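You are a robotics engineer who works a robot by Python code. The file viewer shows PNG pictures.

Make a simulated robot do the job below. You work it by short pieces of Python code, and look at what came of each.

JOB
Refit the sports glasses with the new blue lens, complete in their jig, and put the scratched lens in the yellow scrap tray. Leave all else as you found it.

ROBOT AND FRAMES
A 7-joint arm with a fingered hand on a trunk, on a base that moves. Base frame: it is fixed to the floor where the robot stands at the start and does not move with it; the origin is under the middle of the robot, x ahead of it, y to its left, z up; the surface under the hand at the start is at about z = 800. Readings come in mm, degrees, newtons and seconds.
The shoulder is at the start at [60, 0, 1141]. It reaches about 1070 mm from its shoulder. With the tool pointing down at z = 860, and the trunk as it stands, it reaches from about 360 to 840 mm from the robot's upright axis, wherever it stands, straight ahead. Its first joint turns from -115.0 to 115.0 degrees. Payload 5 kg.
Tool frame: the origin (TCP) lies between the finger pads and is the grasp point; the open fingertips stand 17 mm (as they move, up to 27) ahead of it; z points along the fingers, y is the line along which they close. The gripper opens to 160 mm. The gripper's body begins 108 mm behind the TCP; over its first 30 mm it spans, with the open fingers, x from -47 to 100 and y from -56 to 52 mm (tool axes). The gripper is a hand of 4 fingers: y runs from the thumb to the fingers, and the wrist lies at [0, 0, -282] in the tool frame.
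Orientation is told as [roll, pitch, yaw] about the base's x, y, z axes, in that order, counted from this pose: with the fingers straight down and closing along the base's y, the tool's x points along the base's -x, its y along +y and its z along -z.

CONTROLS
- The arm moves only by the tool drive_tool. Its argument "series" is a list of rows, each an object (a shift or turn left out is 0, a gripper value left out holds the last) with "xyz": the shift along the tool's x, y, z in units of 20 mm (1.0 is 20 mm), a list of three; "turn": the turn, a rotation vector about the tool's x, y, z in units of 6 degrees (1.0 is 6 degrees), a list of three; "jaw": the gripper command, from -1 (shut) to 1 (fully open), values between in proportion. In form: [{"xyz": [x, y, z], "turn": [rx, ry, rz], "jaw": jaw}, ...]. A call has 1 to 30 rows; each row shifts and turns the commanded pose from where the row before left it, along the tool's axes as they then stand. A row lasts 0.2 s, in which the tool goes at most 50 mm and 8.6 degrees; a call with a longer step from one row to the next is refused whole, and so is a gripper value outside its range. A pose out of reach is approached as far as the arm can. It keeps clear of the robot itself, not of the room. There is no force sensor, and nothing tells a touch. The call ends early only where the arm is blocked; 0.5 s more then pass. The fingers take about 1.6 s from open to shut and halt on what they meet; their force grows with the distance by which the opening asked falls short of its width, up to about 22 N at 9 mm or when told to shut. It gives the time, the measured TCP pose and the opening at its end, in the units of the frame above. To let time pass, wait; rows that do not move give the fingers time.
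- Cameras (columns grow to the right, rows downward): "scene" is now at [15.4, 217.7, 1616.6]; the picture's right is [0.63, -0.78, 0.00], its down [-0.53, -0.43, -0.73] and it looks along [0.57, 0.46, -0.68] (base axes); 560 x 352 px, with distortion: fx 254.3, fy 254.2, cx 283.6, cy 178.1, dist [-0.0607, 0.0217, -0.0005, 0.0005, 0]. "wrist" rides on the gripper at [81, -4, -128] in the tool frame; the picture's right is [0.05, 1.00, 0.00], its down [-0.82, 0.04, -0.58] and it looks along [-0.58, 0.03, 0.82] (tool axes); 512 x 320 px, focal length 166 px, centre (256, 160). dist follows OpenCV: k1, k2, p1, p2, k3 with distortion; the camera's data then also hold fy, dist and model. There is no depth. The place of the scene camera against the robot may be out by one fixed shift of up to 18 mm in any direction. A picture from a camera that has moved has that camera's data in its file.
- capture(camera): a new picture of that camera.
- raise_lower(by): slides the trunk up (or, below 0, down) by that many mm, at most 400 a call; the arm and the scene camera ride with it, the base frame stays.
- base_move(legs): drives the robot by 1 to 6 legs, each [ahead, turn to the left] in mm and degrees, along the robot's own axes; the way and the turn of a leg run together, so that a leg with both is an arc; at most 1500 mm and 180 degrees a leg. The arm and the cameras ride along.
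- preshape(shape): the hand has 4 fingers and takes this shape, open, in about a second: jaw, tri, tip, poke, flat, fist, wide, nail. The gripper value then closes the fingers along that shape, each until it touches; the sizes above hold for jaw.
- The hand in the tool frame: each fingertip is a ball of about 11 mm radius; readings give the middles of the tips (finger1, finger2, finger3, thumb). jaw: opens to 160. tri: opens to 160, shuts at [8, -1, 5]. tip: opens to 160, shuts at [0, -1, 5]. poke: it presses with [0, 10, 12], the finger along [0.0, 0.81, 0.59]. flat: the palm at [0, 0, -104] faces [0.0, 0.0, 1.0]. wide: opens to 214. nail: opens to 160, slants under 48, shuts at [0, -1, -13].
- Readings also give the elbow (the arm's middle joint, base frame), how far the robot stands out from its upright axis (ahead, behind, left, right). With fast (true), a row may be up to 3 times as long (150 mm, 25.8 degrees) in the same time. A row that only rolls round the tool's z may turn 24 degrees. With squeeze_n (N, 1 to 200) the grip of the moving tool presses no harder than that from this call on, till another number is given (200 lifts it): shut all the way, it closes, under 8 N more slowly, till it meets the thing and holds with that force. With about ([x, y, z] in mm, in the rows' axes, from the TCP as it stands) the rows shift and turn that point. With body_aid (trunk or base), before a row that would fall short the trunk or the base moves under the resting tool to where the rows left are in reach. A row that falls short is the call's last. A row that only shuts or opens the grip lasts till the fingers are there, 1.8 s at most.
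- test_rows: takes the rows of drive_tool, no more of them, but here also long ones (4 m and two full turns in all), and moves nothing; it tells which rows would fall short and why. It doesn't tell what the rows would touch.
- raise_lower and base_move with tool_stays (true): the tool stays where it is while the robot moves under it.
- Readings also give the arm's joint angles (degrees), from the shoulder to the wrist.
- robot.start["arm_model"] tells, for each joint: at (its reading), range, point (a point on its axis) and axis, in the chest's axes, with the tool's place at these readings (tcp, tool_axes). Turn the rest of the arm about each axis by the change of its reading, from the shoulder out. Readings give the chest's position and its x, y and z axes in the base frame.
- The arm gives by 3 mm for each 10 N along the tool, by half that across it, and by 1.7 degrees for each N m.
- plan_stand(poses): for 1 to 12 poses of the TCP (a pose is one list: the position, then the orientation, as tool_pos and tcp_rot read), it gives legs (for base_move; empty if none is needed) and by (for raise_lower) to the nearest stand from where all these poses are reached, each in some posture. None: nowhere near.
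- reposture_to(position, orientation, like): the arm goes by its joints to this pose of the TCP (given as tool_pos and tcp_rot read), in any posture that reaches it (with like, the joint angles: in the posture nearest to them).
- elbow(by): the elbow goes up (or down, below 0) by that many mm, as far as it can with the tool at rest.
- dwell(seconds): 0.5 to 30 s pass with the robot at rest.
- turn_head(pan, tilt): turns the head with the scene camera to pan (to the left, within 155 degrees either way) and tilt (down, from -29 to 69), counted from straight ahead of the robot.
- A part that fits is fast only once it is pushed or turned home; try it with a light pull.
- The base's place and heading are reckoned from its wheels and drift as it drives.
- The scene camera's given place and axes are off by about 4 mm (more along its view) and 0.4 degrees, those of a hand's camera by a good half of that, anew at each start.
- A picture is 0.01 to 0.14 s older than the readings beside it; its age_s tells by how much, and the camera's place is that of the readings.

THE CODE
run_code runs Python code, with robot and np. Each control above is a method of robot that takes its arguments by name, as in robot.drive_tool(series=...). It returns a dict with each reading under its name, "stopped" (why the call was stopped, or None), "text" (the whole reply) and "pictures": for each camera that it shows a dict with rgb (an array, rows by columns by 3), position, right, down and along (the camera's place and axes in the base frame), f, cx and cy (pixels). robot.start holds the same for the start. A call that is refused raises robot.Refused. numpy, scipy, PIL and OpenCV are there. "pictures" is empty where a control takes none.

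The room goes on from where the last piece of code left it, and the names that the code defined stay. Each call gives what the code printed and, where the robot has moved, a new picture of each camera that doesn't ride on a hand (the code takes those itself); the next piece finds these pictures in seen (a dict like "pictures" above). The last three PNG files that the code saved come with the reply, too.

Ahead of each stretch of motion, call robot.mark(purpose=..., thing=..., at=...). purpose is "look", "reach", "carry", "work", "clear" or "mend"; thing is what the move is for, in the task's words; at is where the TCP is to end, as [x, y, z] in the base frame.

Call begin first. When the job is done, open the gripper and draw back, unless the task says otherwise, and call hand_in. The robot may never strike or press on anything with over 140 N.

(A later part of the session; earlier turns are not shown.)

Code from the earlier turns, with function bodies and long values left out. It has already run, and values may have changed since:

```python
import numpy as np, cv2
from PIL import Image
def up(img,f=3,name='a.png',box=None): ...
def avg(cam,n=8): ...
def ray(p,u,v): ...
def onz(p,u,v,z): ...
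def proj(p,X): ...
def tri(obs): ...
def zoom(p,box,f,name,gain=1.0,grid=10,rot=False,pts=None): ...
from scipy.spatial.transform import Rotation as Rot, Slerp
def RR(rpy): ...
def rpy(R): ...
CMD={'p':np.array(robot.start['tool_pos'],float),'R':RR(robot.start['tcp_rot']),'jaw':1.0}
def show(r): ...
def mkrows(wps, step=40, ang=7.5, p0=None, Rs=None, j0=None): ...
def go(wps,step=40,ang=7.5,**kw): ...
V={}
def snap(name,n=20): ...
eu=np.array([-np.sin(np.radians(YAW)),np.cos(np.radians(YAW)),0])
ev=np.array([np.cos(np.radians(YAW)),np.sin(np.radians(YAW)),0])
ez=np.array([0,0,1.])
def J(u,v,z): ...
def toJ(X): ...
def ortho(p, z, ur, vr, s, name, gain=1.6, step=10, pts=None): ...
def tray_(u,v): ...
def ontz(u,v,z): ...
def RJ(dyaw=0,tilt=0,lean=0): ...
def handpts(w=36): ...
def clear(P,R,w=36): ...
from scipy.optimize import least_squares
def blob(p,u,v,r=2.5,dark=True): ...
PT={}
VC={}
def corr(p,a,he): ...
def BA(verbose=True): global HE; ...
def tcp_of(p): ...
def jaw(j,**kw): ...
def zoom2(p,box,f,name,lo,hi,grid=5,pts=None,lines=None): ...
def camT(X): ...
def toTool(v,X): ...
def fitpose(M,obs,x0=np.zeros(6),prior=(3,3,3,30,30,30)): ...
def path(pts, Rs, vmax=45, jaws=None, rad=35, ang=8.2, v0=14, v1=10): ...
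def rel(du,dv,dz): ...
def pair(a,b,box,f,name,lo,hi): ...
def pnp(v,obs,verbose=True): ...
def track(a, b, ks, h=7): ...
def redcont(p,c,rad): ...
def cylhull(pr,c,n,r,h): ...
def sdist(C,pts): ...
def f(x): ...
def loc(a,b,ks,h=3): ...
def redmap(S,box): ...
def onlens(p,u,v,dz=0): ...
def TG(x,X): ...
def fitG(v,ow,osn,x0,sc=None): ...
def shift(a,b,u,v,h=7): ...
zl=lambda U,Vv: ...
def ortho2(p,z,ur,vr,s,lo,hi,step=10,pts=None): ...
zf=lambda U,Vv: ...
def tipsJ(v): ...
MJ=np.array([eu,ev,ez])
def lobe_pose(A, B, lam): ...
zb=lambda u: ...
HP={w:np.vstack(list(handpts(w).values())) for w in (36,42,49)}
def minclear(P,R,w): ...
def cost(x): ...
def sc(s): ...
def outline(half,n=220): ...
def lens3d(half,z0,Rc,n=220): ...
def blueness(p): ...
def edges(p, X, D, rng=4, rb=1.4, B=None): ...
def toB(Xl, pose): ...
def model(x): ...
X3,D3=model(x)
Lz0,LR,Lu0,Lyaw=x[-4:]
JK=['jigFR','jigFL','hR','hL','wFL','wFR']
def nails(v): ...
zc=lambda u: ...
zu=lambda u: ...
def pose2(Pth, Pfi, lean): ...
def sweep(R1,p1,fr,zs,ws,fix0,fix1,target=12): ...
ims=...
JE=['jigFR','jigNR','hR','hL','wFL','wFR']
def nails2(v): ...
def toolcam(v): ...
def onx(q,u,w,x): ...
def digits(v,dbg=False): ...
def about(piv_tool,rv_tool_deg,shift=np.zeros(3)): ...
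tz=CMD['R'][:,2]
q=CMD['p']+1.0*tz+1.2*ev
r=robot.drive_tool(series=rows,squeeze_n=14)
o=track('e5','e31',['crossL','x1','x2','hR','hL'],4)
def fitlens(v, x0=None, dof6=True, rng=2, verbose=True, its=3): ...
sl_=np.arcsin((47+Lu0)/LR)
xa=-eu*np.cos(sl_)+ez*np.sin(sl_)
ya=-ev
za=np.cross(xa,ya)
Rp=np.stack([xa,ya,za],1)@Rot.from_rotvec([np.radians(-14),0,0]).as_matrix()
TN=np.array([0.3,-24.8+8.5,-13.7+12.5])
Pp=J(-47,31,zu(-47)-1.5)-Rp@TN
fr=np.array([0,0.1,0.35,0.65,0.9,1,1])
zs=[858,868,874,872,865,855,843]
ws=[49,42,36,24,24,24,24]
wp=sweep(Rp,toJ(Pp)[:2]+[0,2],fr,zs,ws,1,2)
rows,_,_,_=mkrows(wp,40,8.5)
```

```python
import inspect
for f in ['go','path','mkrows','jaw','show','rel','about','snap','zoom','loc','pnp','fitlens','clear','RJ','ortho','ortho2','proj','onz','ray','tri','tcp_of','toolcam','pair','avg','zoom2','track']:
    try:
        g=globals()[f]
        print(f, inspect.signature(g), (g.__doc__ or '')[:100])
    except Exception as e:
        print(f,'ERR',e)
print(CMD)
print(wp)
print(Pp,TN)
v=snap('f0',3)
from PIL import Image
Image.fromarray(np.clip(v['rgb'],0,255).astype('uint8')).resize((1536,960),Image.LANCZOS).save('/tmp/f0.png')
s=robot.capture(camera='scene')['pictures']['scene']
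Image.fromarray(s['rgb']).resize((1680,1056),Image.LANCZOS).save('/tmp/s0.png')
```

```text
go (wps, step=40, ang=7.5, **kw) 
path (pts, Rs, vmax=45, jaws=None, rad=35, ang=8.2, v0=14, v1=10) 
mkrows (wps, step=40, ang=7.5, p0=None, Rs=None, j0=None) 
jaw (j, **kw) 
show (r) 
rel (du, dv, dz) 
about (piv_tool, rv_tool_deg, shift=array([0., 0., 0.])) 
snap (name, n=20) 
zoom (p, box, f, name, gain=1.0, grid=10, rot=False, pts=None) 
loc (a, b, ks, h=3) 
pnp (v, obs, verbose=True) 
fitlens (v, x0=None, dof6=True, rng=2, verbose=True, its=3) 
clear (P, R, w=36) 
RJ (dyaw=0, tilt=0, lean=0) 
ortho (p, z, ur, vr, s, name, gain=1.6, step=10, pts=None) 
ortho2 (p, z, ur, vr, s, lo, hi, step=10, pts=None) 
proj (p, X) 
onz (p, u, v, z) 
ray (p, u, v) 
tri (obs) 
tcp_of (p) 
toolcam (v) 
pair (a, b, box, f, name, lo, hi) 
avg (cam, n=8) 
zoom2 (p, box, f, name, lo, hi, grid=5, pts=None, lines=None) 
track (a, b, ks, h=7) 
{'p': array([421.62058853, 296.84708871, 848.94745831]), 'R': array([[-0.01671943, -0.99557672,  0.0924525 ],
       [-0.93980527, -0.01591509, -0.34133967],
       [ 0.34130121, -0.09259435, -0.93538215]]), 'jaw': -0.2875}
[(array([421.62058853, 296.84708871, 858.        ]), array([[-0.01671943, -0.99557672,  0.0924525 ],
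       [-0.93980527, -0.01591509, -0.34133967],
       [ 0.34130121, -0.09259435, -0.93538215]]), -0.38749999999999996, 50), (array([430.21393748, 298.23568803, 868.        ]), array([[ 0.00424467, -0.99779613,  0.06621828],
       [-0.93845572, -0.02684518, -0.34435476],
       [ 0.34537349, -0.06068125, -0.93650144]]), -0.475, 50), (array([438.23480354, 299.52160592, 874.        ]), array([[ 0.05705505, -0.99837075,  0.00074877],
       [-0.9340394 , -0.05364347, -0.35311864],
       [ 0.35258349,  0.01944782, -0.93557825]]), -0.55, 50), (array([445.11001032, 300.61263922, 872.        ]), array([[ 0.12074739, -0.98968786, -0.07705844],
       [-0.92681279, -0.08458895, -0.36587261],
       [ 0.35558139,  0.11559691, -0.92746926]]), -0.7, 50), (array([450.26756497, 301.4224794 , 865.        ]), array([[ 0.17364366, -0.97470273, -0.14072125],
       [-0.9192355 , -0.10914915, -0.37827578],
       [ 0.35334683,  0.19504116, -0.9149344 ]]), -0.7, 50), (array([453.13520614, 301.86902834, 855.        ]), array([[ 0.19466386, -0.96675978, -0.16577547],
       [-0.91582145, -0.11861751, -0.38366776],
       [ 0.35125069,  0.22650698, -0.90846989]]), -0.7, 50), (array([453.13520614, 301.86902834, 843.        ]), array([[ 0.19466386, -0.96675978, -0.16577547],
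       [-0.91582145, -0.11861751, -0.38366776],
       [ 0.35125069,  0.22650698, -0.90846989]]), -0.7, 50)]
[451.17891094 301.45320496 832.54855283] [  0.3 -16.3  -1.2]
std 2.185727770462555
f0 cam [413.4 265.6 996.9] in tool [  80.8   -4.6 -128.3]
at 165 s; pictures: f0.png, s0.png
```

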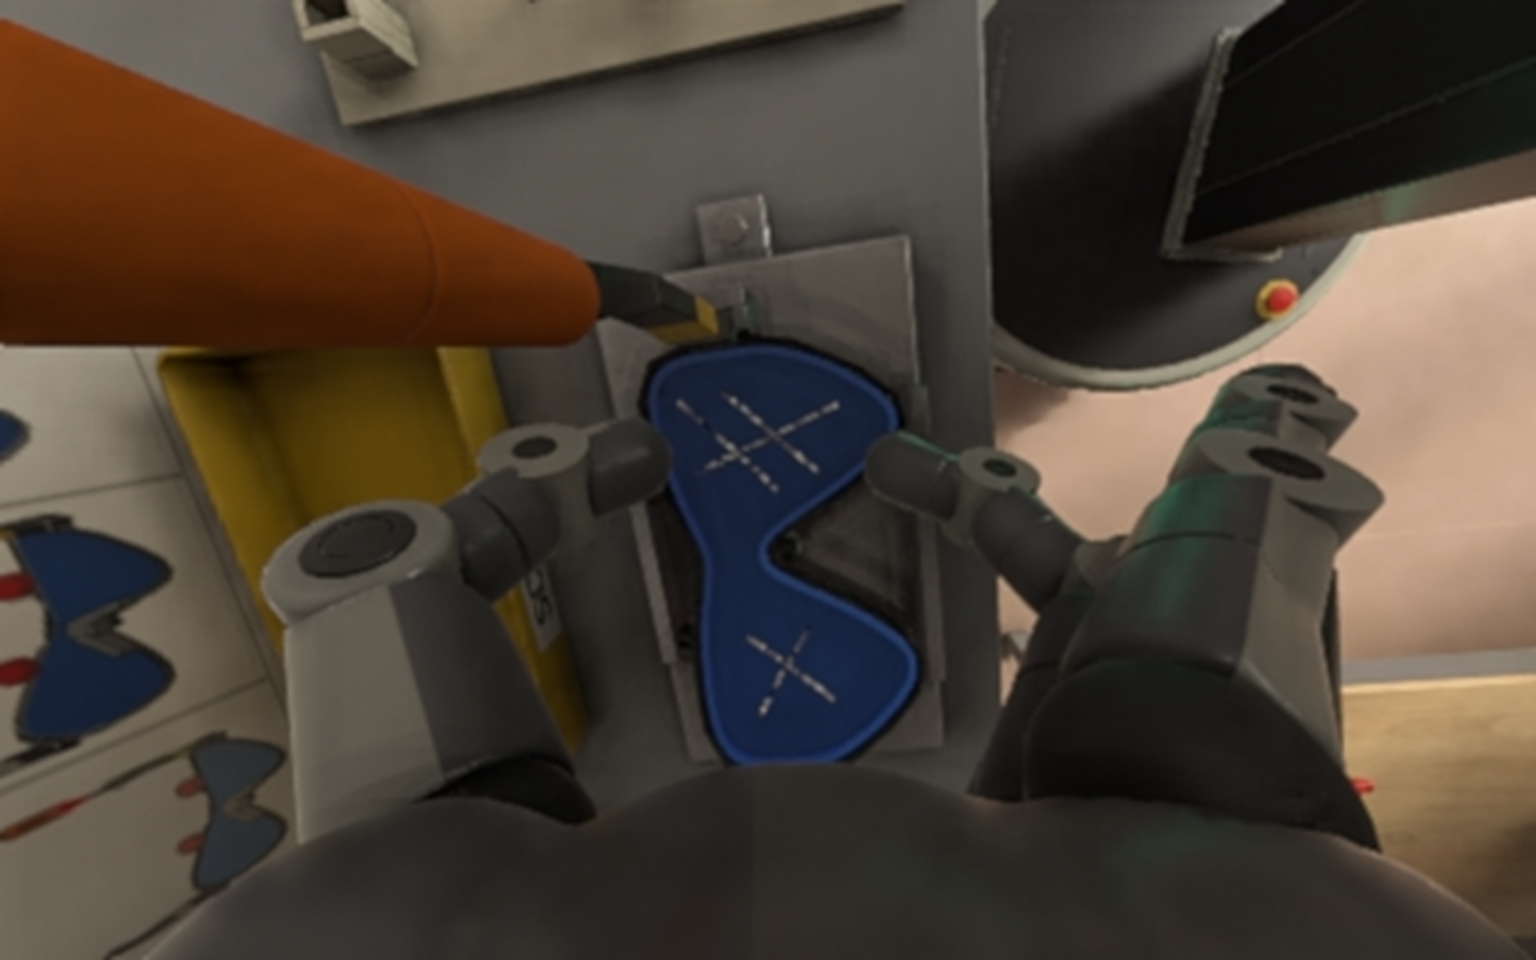

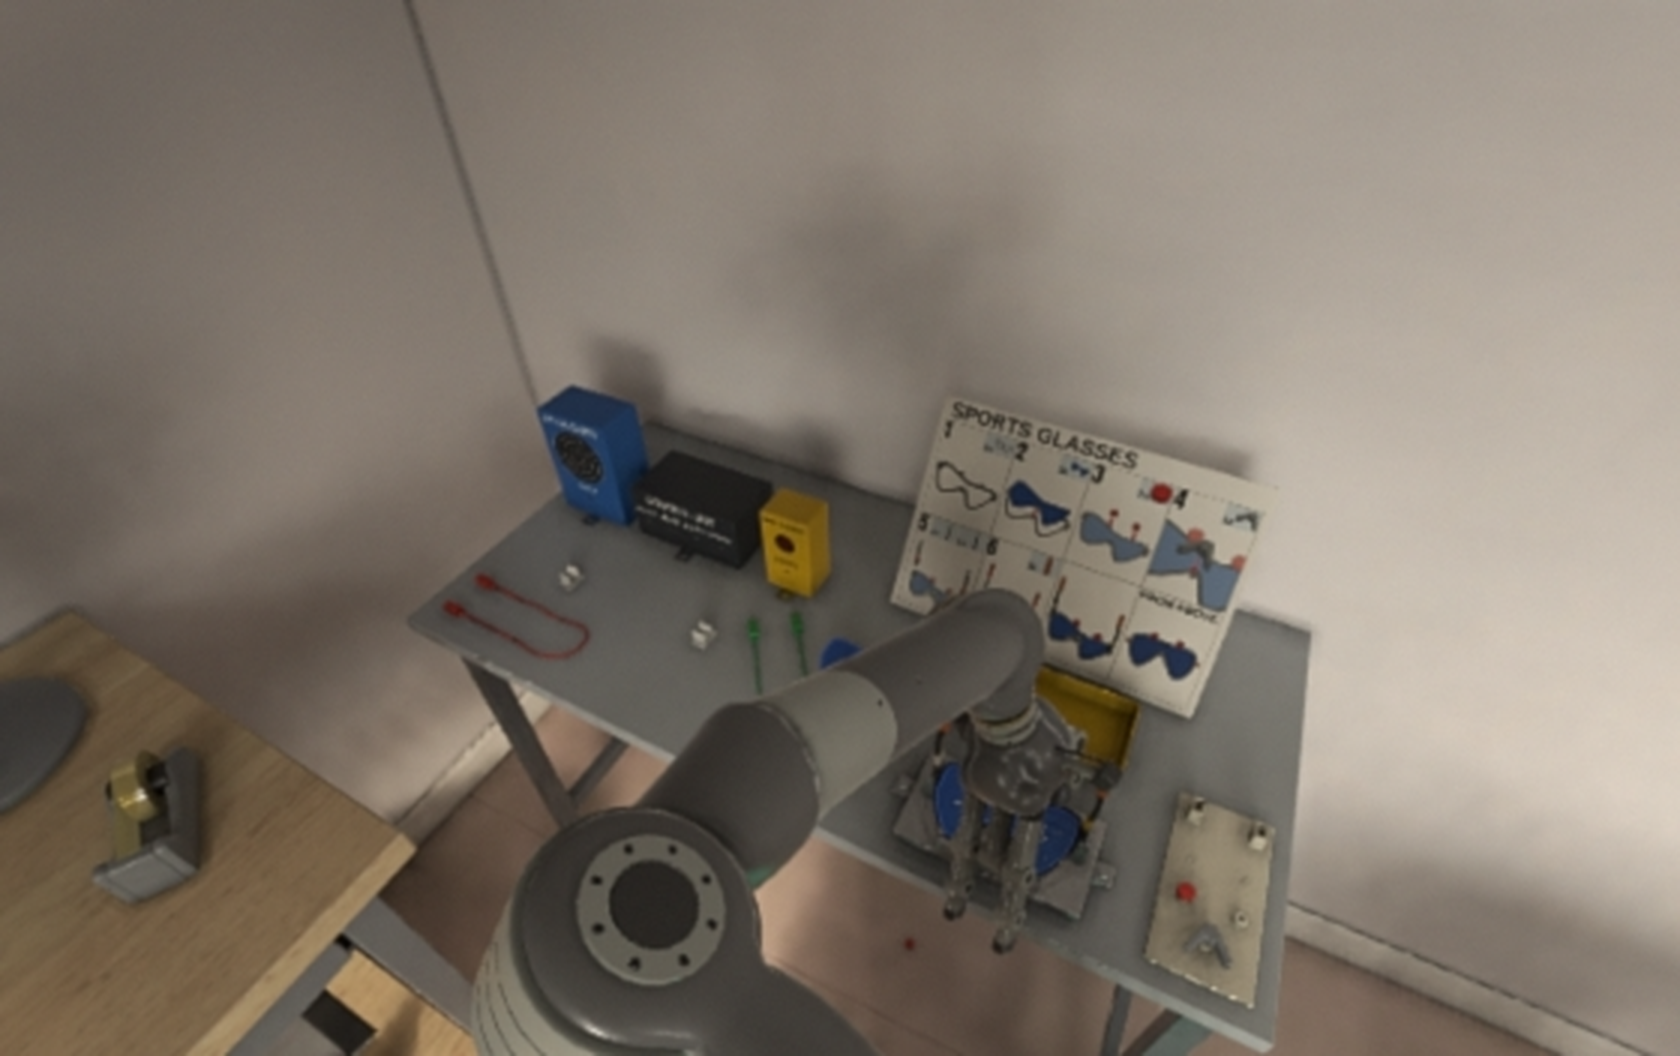

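```python
robot.mark(purpose="mend", thing="scratched lens", at=[float(x) for x in wp[-1][0]])
r=go(wp,ang=8.5)
v=snap('f1',10)
Image.fromarray(np.clip(v['rgb']*1.4,0,255).astype('uint8')).resize((1536,960),Image.LANCZOS).save('/tmp/f1.png')
print(toJ(np.array(r['tool_pos'])), r['tcp_rot'])
```

```text
t 167.4 pos [453.8, 301.2, 844.3] rot [13.8, 20.5, 102.2] w 22.9 stop None | cmd [453.1 301.9 843. ] [ 14.   20.6 102. ]
  tips [[29.8, 120.4, -10.4], [-0.8, 20.0, -11.9], [-30.3, 119.8, -10.7], [0.2, -25.2, -14.1]] q [-82.0, 68.4, -61.1, 91.1, 16.9, 89.5, 154.7] chest [-0.9, 0.5, 1140.7]
std 4.1991929782542154
f1 cam [496.2 277.3 987.2] in tool [  80.3   -6.1 -127.7]
[-46.53562662  17.40504109 844.3       ] [13.8, 20.5, 102.2]
at 167 s; pictures: scene, f1.png
```

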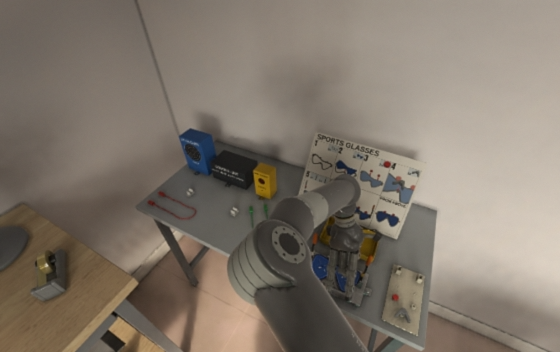

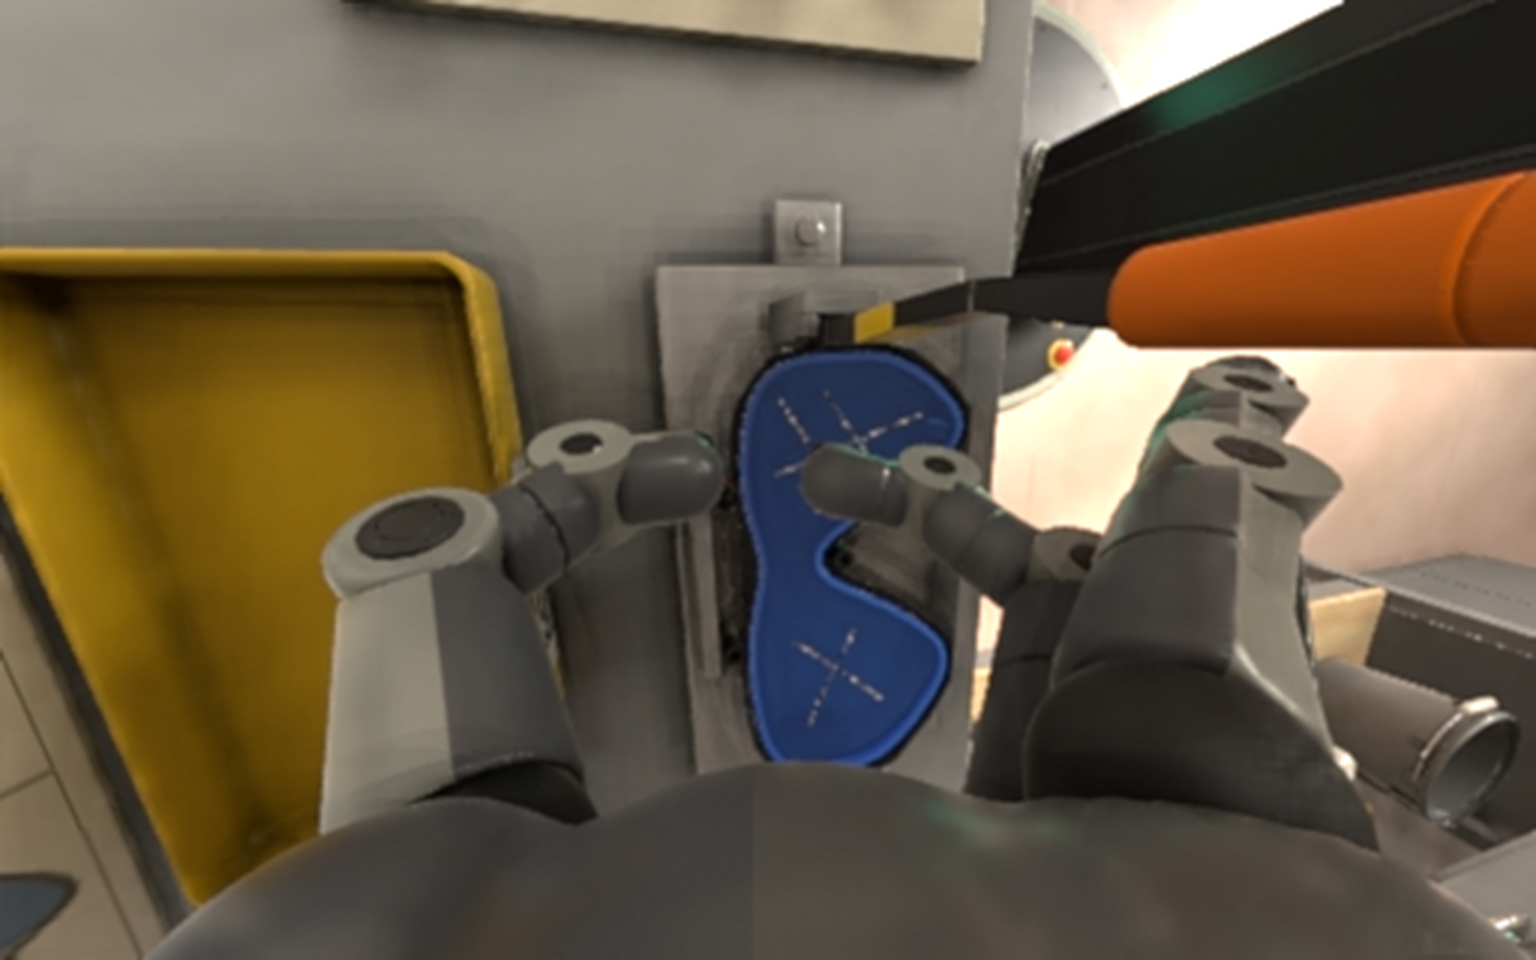

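```python
print(JE, JK)
for k in ['jigFR','jigNR','hR','hL','wFL','wFR','crossL','x1','x2']:
    if k in PT: print(k, PT[k], toJ(np.array(PT[k])))
try:
    a=loc('e5','f1',JE+['crossL'],3)
    print(a if not isinstance(a,dict) else a.keys())
except Exception as e:
    import traceback; traceback.print_exc()
print(VC.keys())
```

```text
['jigFR', 'jigNR', 'hR', 'hL', 'wFL', 'wFR'] ['jigFR', 'jigFL', 'hR', 'hL', 'wFL', 'wFR']
jigFR [494.22832076 251.65876692 810.4522332 ] [-103.39978542   46.64970451  810.4522332 ]
jigNR [382.96571867 228.03452563 810.49300085] [-103.37498463  -67.09329872  810.49300085]
hR [464.16130819 320.42896605 830.7       ] [-29.88109672  31.53785668 830.7       ]
hL [451.27689857 379.42034658 830.7       ] [ 30.5  31.2 830.7]
wFL [460.26687178 391.29452768 827.        ] [ 40.24558123  42.46230179 827.        ]
wFR [471.29043676 311.41188211 827.        ] [-40.18336491  36.63643952 827.        ]
crossL [411.68852553 383.64004919 831.18673399] [ 42.85837756  -6.6459466  831.18673399]
x1 [422.73840383 295.2406241  832.96900273] [-45.90670687 -14.21680859 832.96900273]
x2 [435.19759435 303.7486543  831.33570422] [-40.17500892  -0.26096234 831.33570422]
['jigFR', 'jigNR', 'hR', 'hL', 'wFL', 'wFR']
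f1 tcp [-46.2  19.6 843.4] act-cmd [-0.4  2.7  0.4] rms 0.94
(array([455.90565289, 302.03818407, 843.37474491]), array([[ 0.19677061, -0.96665136, -0.16455584],
       [-0.91573579, -0.12113202, -0.38314083],
       [ 0.35032145,  0.22607696, -0.90890053]]))
dict_keys(['w0', 'w2', 'n1', 'n2', 'n3', 'n5', 'n6', 'n7', 'n8', 'n9', 'n10', 'n11', 'n12', 'a1', 'a2', 'a5', 'a6', 'a7', 'a8', 'a9', 'a10', 'a11', 'a12', 'a13', 'a14', 'b1', 'b2', 'b3', 'b4', 'b5', 'b6', 'b7', 'b8', 'b9', 'b10', 'b11', 'b12', 'a3', 'b13', 'b14', 'b15', 'b16', 'b17', 'b18', 'b19', 'c1', 'c2', 'c3', 'c4', 'c5', 'c6', 'c7', 'd1', 'd2', 'e3', 'e5', 'e6', 'e7', 'e8', 'e9', 'e10', 'e11', 'e12', 'e13', 'e14', 'e15', 'e16', 'e17', 'e18', 'e19', 'e20', 'e21', 'e22', 'e23', 'e24', 'e25', 'e26', 'e27', 'e28', 'e29', 'e30', 'e31', 'f1'])
at 167 s; pictures: none, as the robot has not moved
```

```python
vc=VC['f1']
print(type(X3), np.shape(X3))
pts=[np.array(PT[k]) for k in JE+['crossL','x1','x2']]
P,R=a
tn=P+R@TN
print('thumb nail',toJ(tn),'zu',zu(toJ(tn)[0]),'zc',zc(toJ(tn)[0]))
def overlay(vc,box,f,name,lo,hi,pts=[],lines=[]):
    from PIL import ImageDraw
    x0,y0,x1,y1=box
    im=np.clip((vc['rgb'][y0:y1,x0:x1]-lo)/(hi-lo),0,1)**0.75*255
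    I=Image.fromarray(im.astype('uint8')).resize(((x1-x0)*f,(y1-y0)*f),Image.BICUBIC)
    d=ImageDraw.Draw(I)
    def px(X):
        q=np.array(proj(vc,np.array(X))).ravel()
        return ((q[0]-x0+0.5)*f,(q[1]-y0+0.5)*f)
    for L in lines:
        for X in L:
            x,y=px(X); d.ellipse([x-1,y-1,x+1,y+1],fill=(0,255,0))
    for X in pts:
        x,y=px(X); d.line([x-6,y,x+6,y],fill=(255,0,0)); d.line([x,y-6,x,y+6],fill=(255,0,0))
    I.save('/tmp/'+name+'.png')
print(X3[:3])
overlay(vc,(190,80,340,260),7,'ov',0,130,pts+[tn],[X3])
```

```text
<class 'numpy.ndarray'> (220, 3)
thumb nail [-47.37051112  35.75092882 840.88546752] zu 831.6916459544333 zc 833.1916459544333
[[445.26483917 347.51358071 824.43094516]
 [444.9272889  349.53514284 824.44643836]
 [444.74642887 351.58500841 824.49277631]]
at 167 s; pictures: ov.png
```

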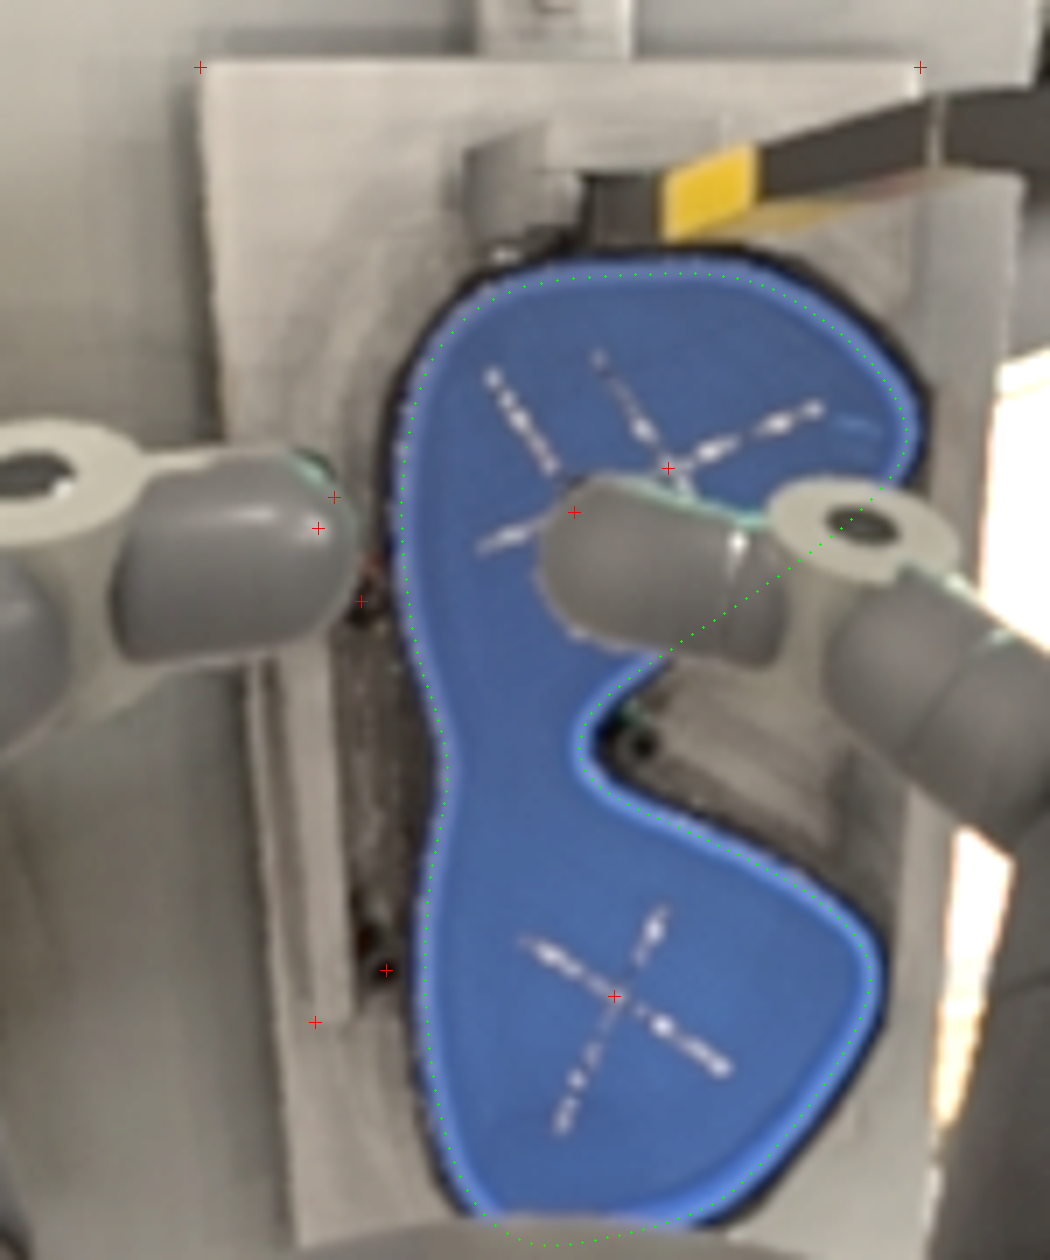

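```python
def mv(du,dv,dz,step=40,j=None,**kw):
    p=CMD['p']+du*eu+dv*ev+dz*ez
    return go([(p,CMD['R'],CMD['jaw'] if j is None else j)],step=step,**kw)
robot.mark(purpose="reach", thing="scratched lens", at=[float(x) for x in CMD['p']-3*ev-10.5*ez])
try:
    r=mv(0,-3,-10.5,step=6)
except Exception as e:
    import traceback; traceback.print_exc()
def meas(name,ref='f1',keys=None,n=12,box=(190,80,340,260),lens=False):
    v=snap(name,n)
    P,R=loc(ref,name,keys or ['jigFR','jigNR','hL','wFL','crossL'],3)
    tn=P+R@TN
    print('nail',np.round(toJ(tn),1),'above ledge',round(tn[2]-zu(toJ(tn)[0]),1))
    overlay(VC[name],box,7,'ov',0,130,[tn],[X3])
    return P,R
a=meas('f2')
```

```text
t 168.3 pos [450.9, 300.0, 835.5] rot [13.8, 20.5, 102.1] w 23.9 stop None | cmd [450.2 301.2 832.5] [ 14.   20.6 102. ]
  tips [[30.2, 123.4, -13.0], [-0.4, 22.1, -12.0], [-29.3, 121.1, -11.6], [0.2, -25.2, -14.1]] q [-82.3, 69.0, -60.7, 91.7, 18.1, 88.4, 155.0] chest [-0.7, 0.6, 1140.7]
std 4.308604146976091
f2 cam [493.  276.  978.2] in tool [  80.2   -5.9 -127.4]
['jigFR', 'jigNR', 'hL', 'wFL', 'crossL']
f2 tcp [-46.   15.8 833.7] act-cmd [-0.3  1.9  1.2] rms 0.15
nail [-47.2  31.9 831.2] above ledge -0.4
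at 168 s; pictures: scene, ov.png
```

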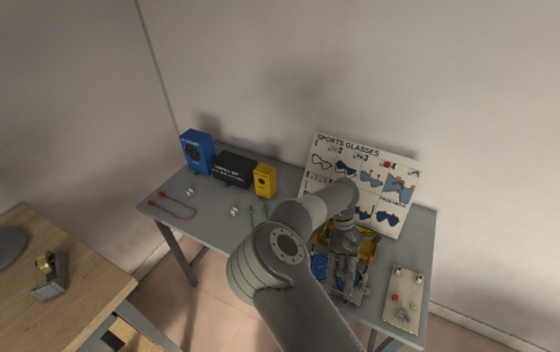

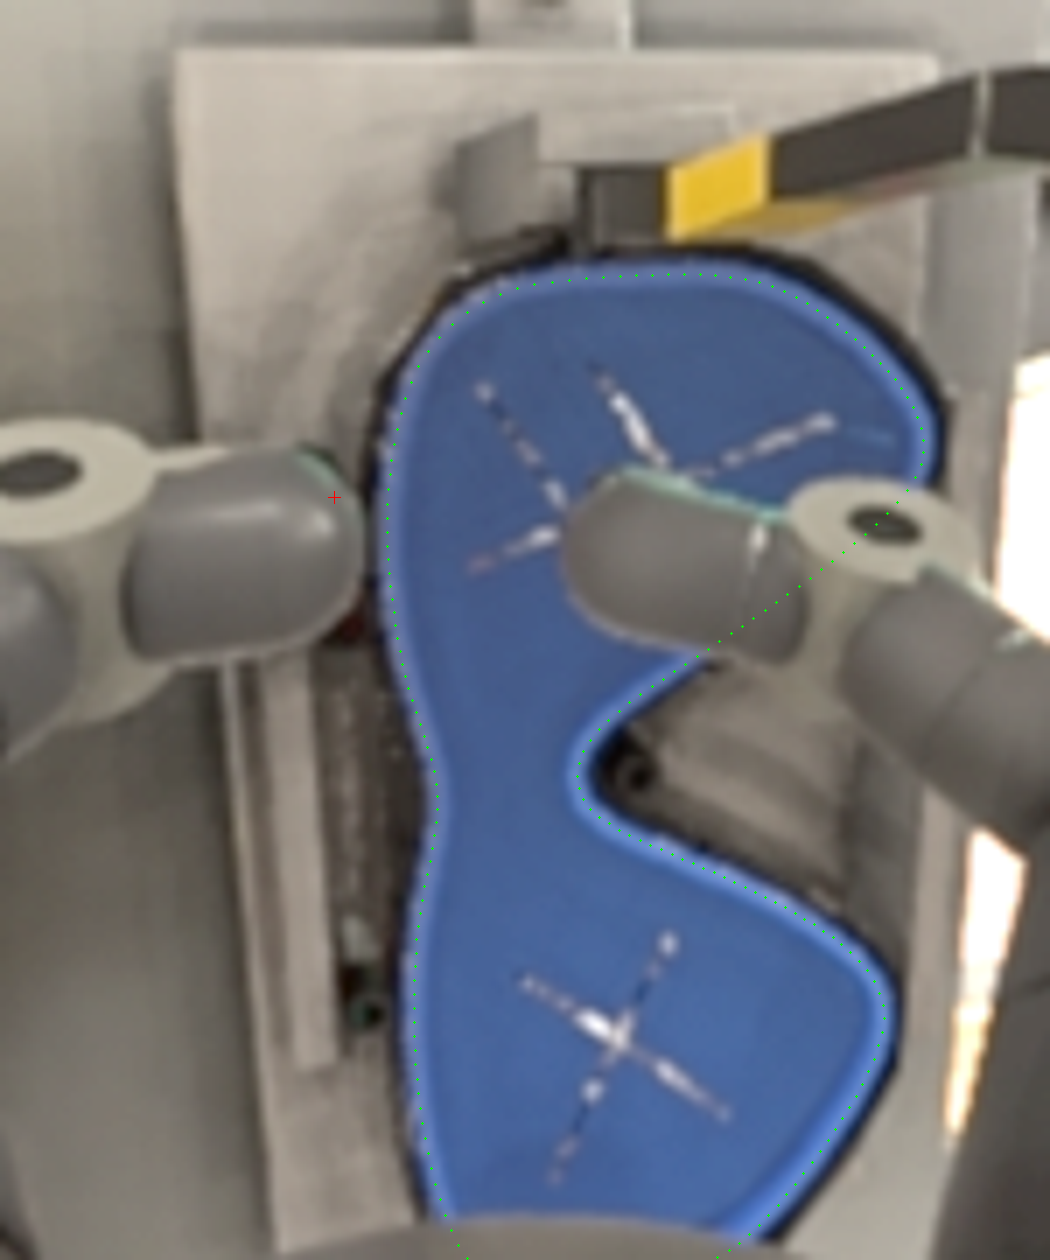

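```python
robot.mark(purpose="work", thing="scratched lens", at=[float(x) for x in CMD['p']-5*ev])
r=mv(0,-5.5,0,step=3)
a=meas('f3')
print(fitlens(VC['f3'])[0])
```

```text
t 169.2 pos [447.0, 300.7, 835.9] rot [13.5, 20.4, 102.1] w 24.2 stop None | cmd [444.8 300.1 832.5] [ 14.   20.6 102. ]
  tips [[30.2, 123.4, -13.0], [-0.4, 22.1, -12.0], [-29.4, 117.7, -9.3], [0.1, -26.4, -13.4]] q [-83.0, 68.8, -60.8, 92.6, 18.5, 87.8, 155.2] chest [-0.5, 0.6, 1140.7]
std 3.1599619969723713
f3 cam [487.3 275.5 977.4] in tool [  80.3   -4.9 -125.7]
['jigFR', 'hL', 'wFL']
f3 tcp [-45.9  12.2 833.7] act-cmd [-0.2  3.8  1.2] rms 0.11
nail [-47.1  28.3 831.2] above ledge -0.4
Traceback (most recent call last):
  File "code143", line 4, in <module>
    print(fitlens(VC['f3'])[0])
          ~~~~~~~^^^^^^^^^^
  File "code137", line 3, in fitlens
    C=J(Lu0,-10,830); x=np.zeros(6) if x0 is None else np.array(x0,float); B=blueness(V[v])
                                                                                      ~^^^
TypeError: unhashable type: 'dict'
at 169 s; pictures: scene, ov.png
```

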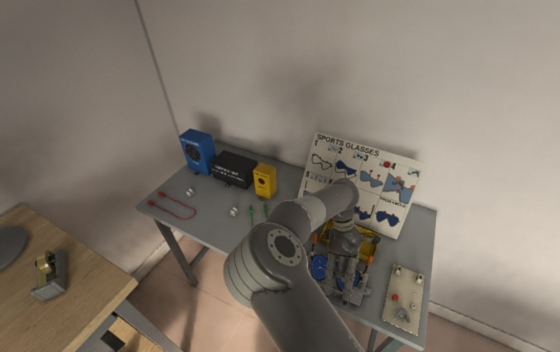

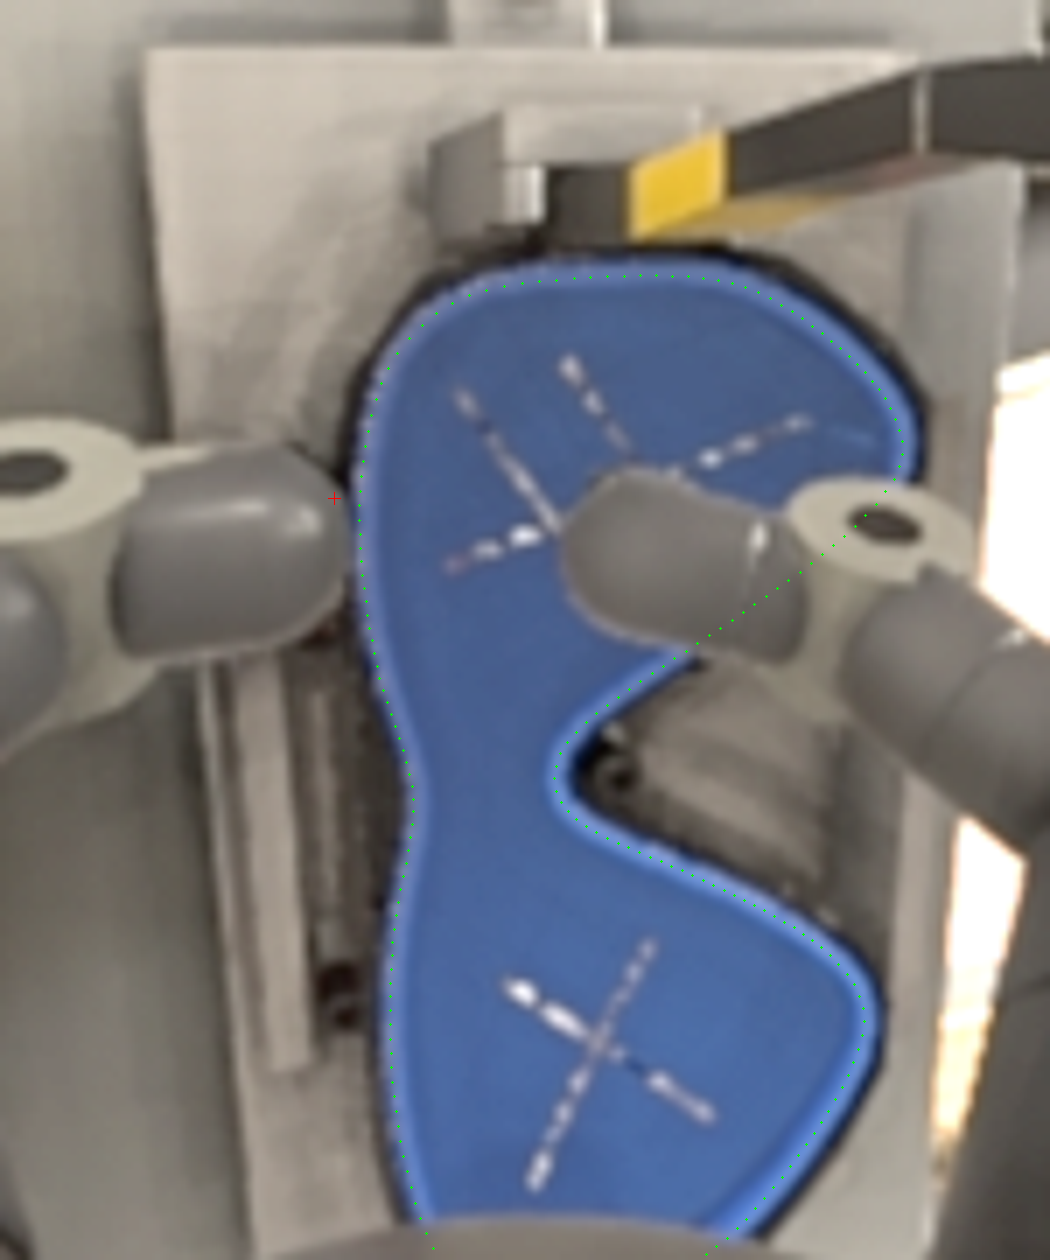

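```python
def thumb_y(name):
    # right-hand silhouette edge of the thumb ball in the wrist picture
    im=V[name]['rgb'].mean(2)
    return im
def meas(name,ref='f3',keys=None,n=12,box=(190,80,340,260),r=None):
    v=snap(name,n)
    P,R=loc(ref,name,keys or ['jigFR','jigNR','hL','wFL'],3)
    tn=P+R@TN
    print('nail',np.round(toJ(tn),1),'above ledge',round(tn[2]-zu(toJ(tn)[0]),1))
    try:
        fitlens(name)
    except Exception as e: print('fit',e)
    overlay(VC[name],box,7,'ov',0,130,[tn],[X3])
    return P,R
fitlens('f3')
r=mv(0,0,2.5,step=1.3)
a=meas('f4')
```

```text
f3 lens [-0.51 -0.67  0.66  0.36 -0.01 -0.07] n 174 err 0.13
t 170.1 pos [447.0, 300.1, 836.6] rot [13.8, 20.5, 102.1] w 24.2 stop None | cmd [444.8 300.1 835. ] [ 14.   20.6 102. ]
  tips [[30.2, 123.4, -13.0], [-0.4, 22.1, -12.0], [-30.1, 119.0, -10.0], [0.2, -26.6, -13.0]] q [-83.1, 68.6, -60.9, 92.7, 18.4, 87.9, 155.1] chest [1.2, 0.6, 1141.1]
std 3.7518808899062086
f4 cam [487.8 275.9 980.2] in tool [  80.5   -4.4 -128. ]
['jigFR', 'jigNR', 'hL', 'wFL']
f4 tcp [-45.5  11.4 835. ] act-cmd [ 0.2  3.  -0. ] rms 0.17
nail [-46.7  27.5 832.5] above ledge 1.1
f4 lens [-0.31 -0.85  1.09  0.48 -0.1  -0.25] n 174 err 0.14
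at 170 s; pictures: scene, ov.png
```

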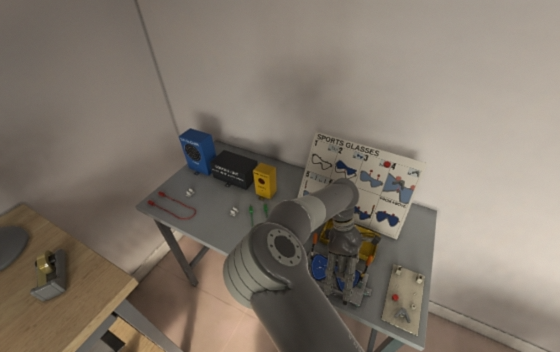

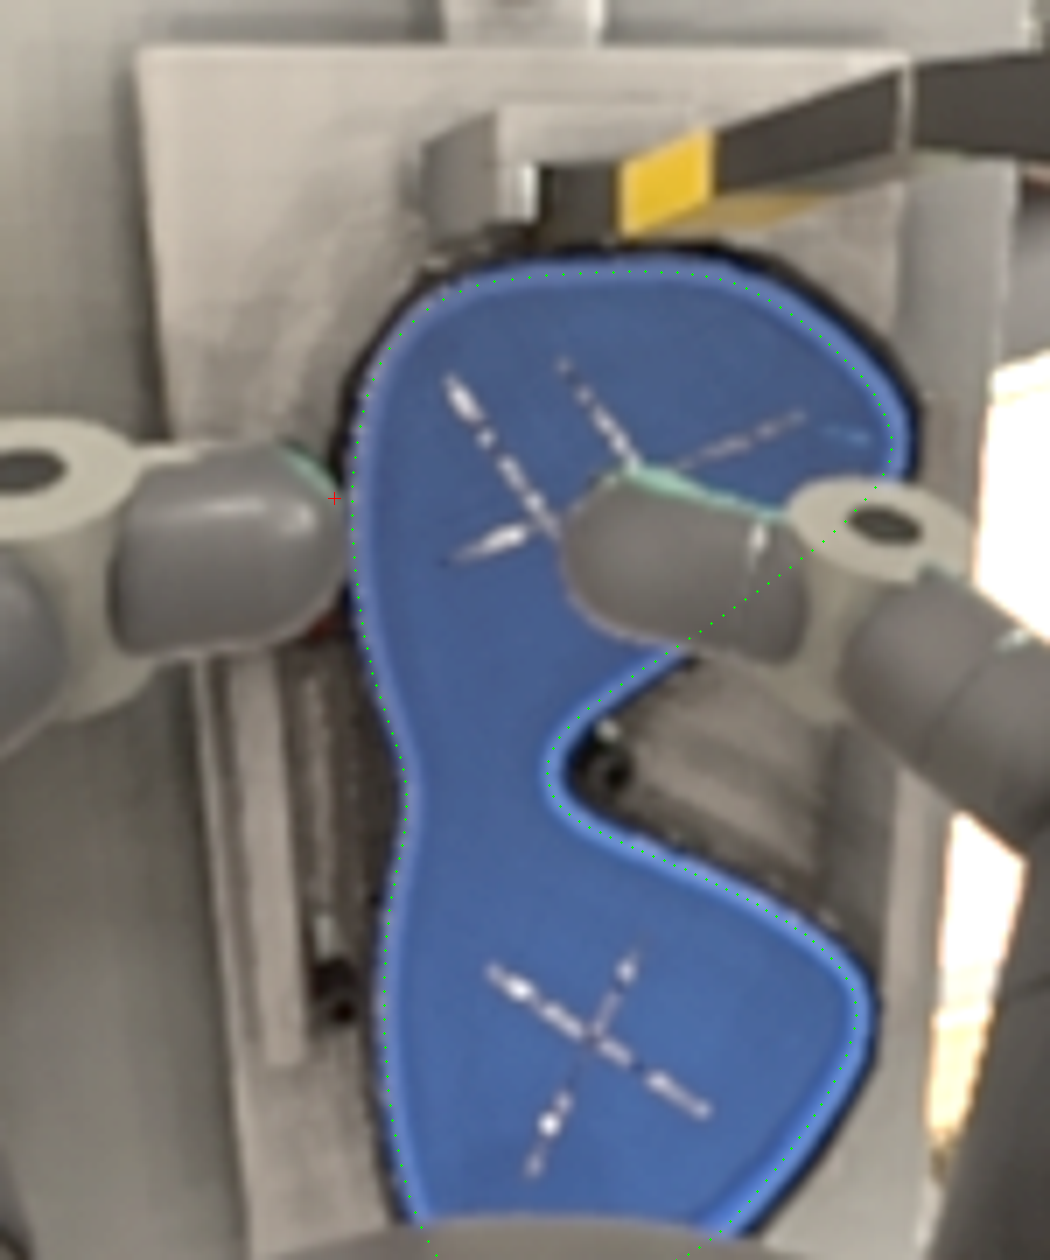

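```python
def nailtrue(r,P,R):
    t=r['tips'] if 'tips' in r else None
    return t
print([k for k in r.keys()])
r=mv(0,0,1.3,step=1.3)
a=meas('f5')
```

```text
['stopped', 'text', 't', 'tool_pos', 'tcp_rot', 'width', 'shape', 'fingertips', 'joint angles', 'elbow', "joints allow a turn about the tool's z of", 'trunk travel left (down, up)', 'robot x, y, heading', 'stands out', 'chest position', 'chest axes', 'head pan, tilt', 'pictures']
t 170.8 pos [447.4, 300.0, 836.8] rot [13.7, 20.6, 102.2] w 23.8 stop None | cmd [444.8 300.1 836.3] [ 14.   20.6 102. ]
  tips [[30.2, 123.4, -13.0], [-0.4, 22.1, -12.0], [-30.1, 119.0, -10.0], [-0.4, -26.5, -12.9]] q [-83.1, 68.6, -60.9, 92.7, 18.3, 88.0, 155.1] chest [1.4, 0.6, 1141.1]
std 2.3150258768174115
f5 cam [488.3 275.9 980.3] in tool [  80.6   -4.8 -127.8]
['jigFR', 'jigNR', 'hL', 'wFL']
f5 tcp [-45.7  11.9 834.1] act-cmd [ 0.1  3.5 -2.2] rms 0.46
nail [-46.8  28.  831.7] above ledge 0.2
f5 lens [-0.4  -0.86  1.27  1.37 -0.29 -0.04] n 173 err 0.13
at 171 s; pictures: scene, ov.png
```

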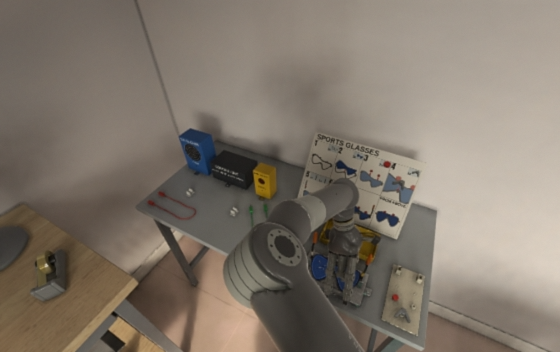

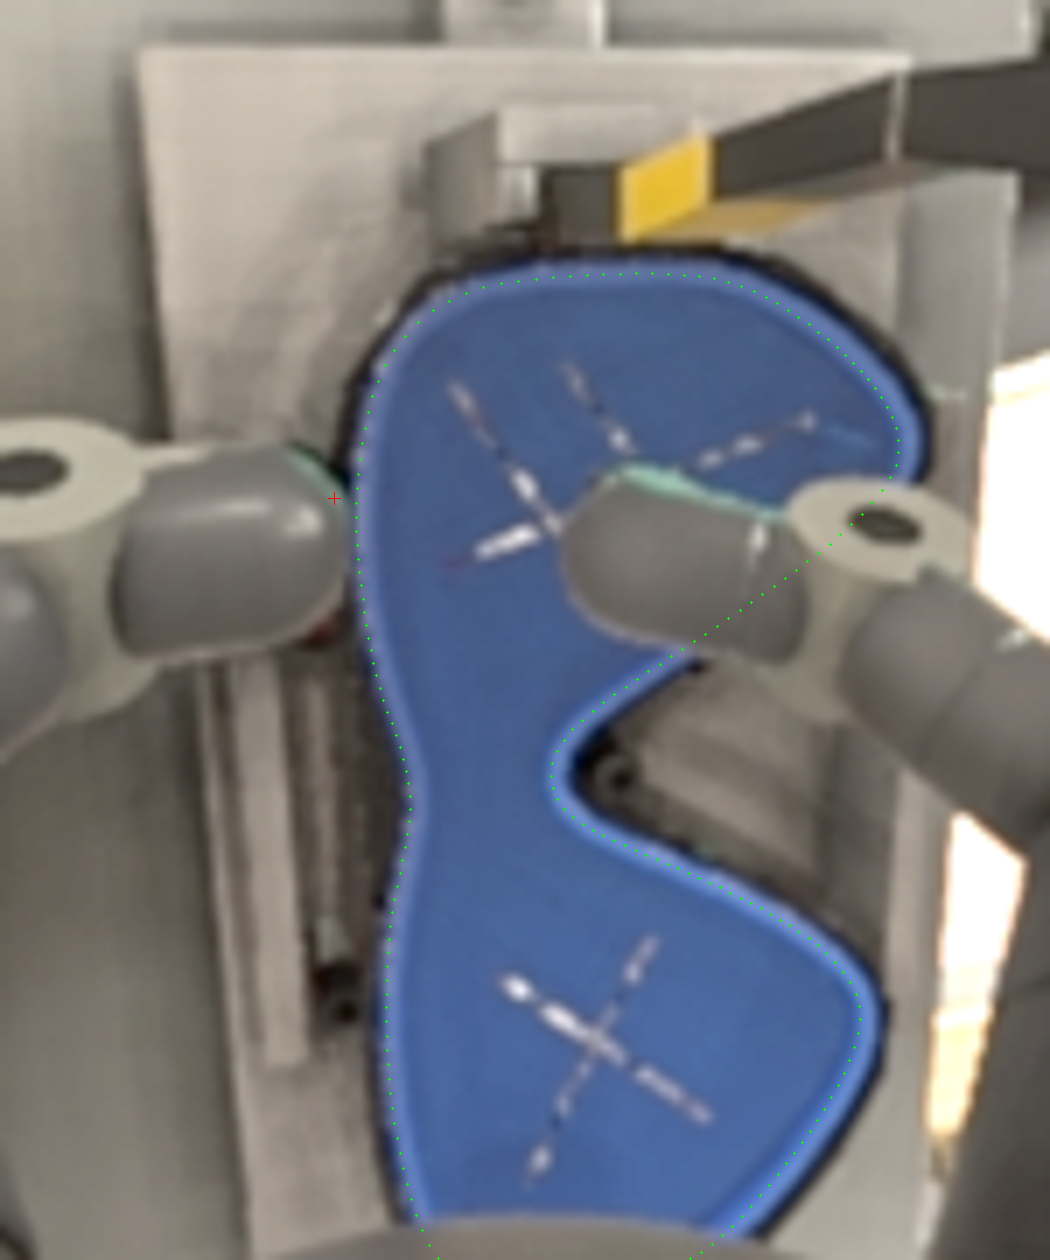

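```python
def temple(name):
    im=V[name]['rgb'].astype(float)
    o=(im[...,0]-im[...,2])
    # leftmost end of the orange sleeve in the picture
    rows=slice(85,112)
    m=(o[rows]>40)&(im[rows][...,0]>1.6*im[rows][...,1])
    xs=np.where(m.sum(0)>6)[0]
    xs=xs[xs>300]
    return xs.min()
for n in ['f1','f2','f3','f4','f5']:
    x=temple(n)
    d=ray(VC[n],x,98); p=np.array(VC[n]['position'])
    # intersect with plane u=-81
    t=(-81-toJ(p)[0])/(np.array(d)@eu)
    print(n,x,np.round(toJ(p+t*np.array(d)),1))
ims=[np.clip(V[n]['rgb'][60:250,190:420]/130,0,1)**0.75*255 for n in ['f2','f3','f4','f5']]
I=np.vstack([np.hstack(ims[:2]),np.hstack(ims[2:])])
Image.fromarray(I.astype('uint8')).resize((I.shape[1]*3,I.shape[0]*3),Image.BICUBIC).save('/tmp/cmp.png')
```

```text
Traceback (most recent call last):
  File "code146", line 15, in <module>
    print(n,x,np.round(toJ(p+t*np.array(d)),1))
                             ~^~~~~~~~~~~~
ValueError: operands could not be broadcast together with shapes (2,) (2,3)
at 171 s; pictures: none, as the robot has not moved
```

```python
for n in ['f1','f2','f3','f4','f5']:
    x=temple(n)
    p,d=ray(VC[n],x,98); p=np.array(p); d=np.array(d)
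    t=(-81-toJ(p)[0])/(d@eu)
    print(n,x,np.round(toJ(p+t*d),1))
ims=[np.clip(V[n]['rgb'][60:250,190:420]/130,0,1)**0.75*255 for n in ['f2','f3','f4','f5']]
I=np.vstack([np.hstack(ims[:2]),np.hstack(ims[2:])])
Image.fromarray(I.astype('uint8')).resize((I.shape[1]*3,I.shape[0]*3),Image.BICUBIC).save('/tmp/cmp.png')
```

```text
f1 369 [-81.   21.4 957.1]
f2 389 [-81.    6.5 943.2]
f3 376 [-81.   11.4 947.3]
f4 372 [-81.    2.4 939.9]
f5 370 [-81.    9.8 944.9]
at 171 s; pictures: cmp.png
```

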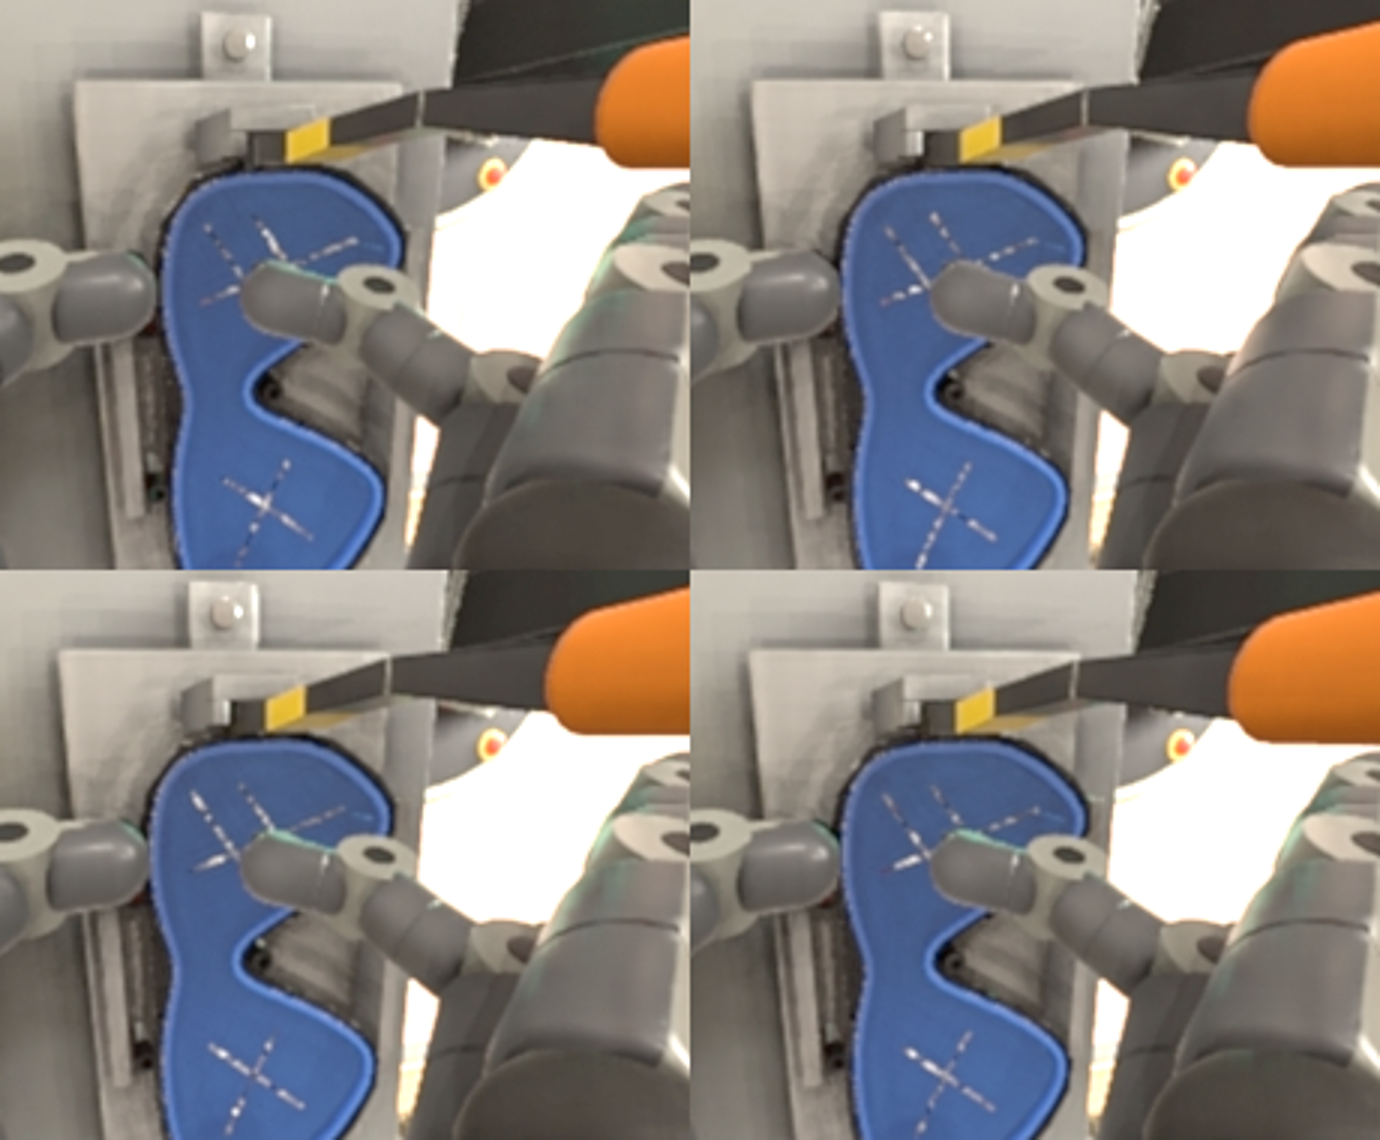

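```python
r=mv(0,0,1.5,step=1.5)
a=meas('f6',keys=['jigFR','jigNR','hL','wFL'])
```

```text
t 171.4 pos [447.5, 300.4, 837.6] rot [13.7, 20.6, 102.2] w 23.5 stop None | cmd [444.8 300.1 837.8] [ 14.   20.6 102. ]
  tips [[30.2, 123.4, -13.0], [-0.4, 22.1, -12.0], [-30.1, 119.0, -10.0], [0.1, -25.2, -14.0]] q [-83.0, 68.5, -61.0, 92.6, 18.0, 88.2, 155.0] chest [1.5, 0.6, 1141.1]
std 5.033250461485195
f6 cam [489.3 274.6 981.3] in tool [  82.4   -5.4 -127.4]
['jigFR', 'hL', 'wFL']
f6 tcp [-46.2  12.6 836.6] act-cmd [-0.4  4.2 -1.2] rms 0.32
nail [-47.4  28.7 834.2] above ledge 2.5
f6 lens [-0.7  -1.06  5.04  4.11 -2.27 -0.44] n 177 err 0.18
at 171 s; pictures: scene, ov.png
```

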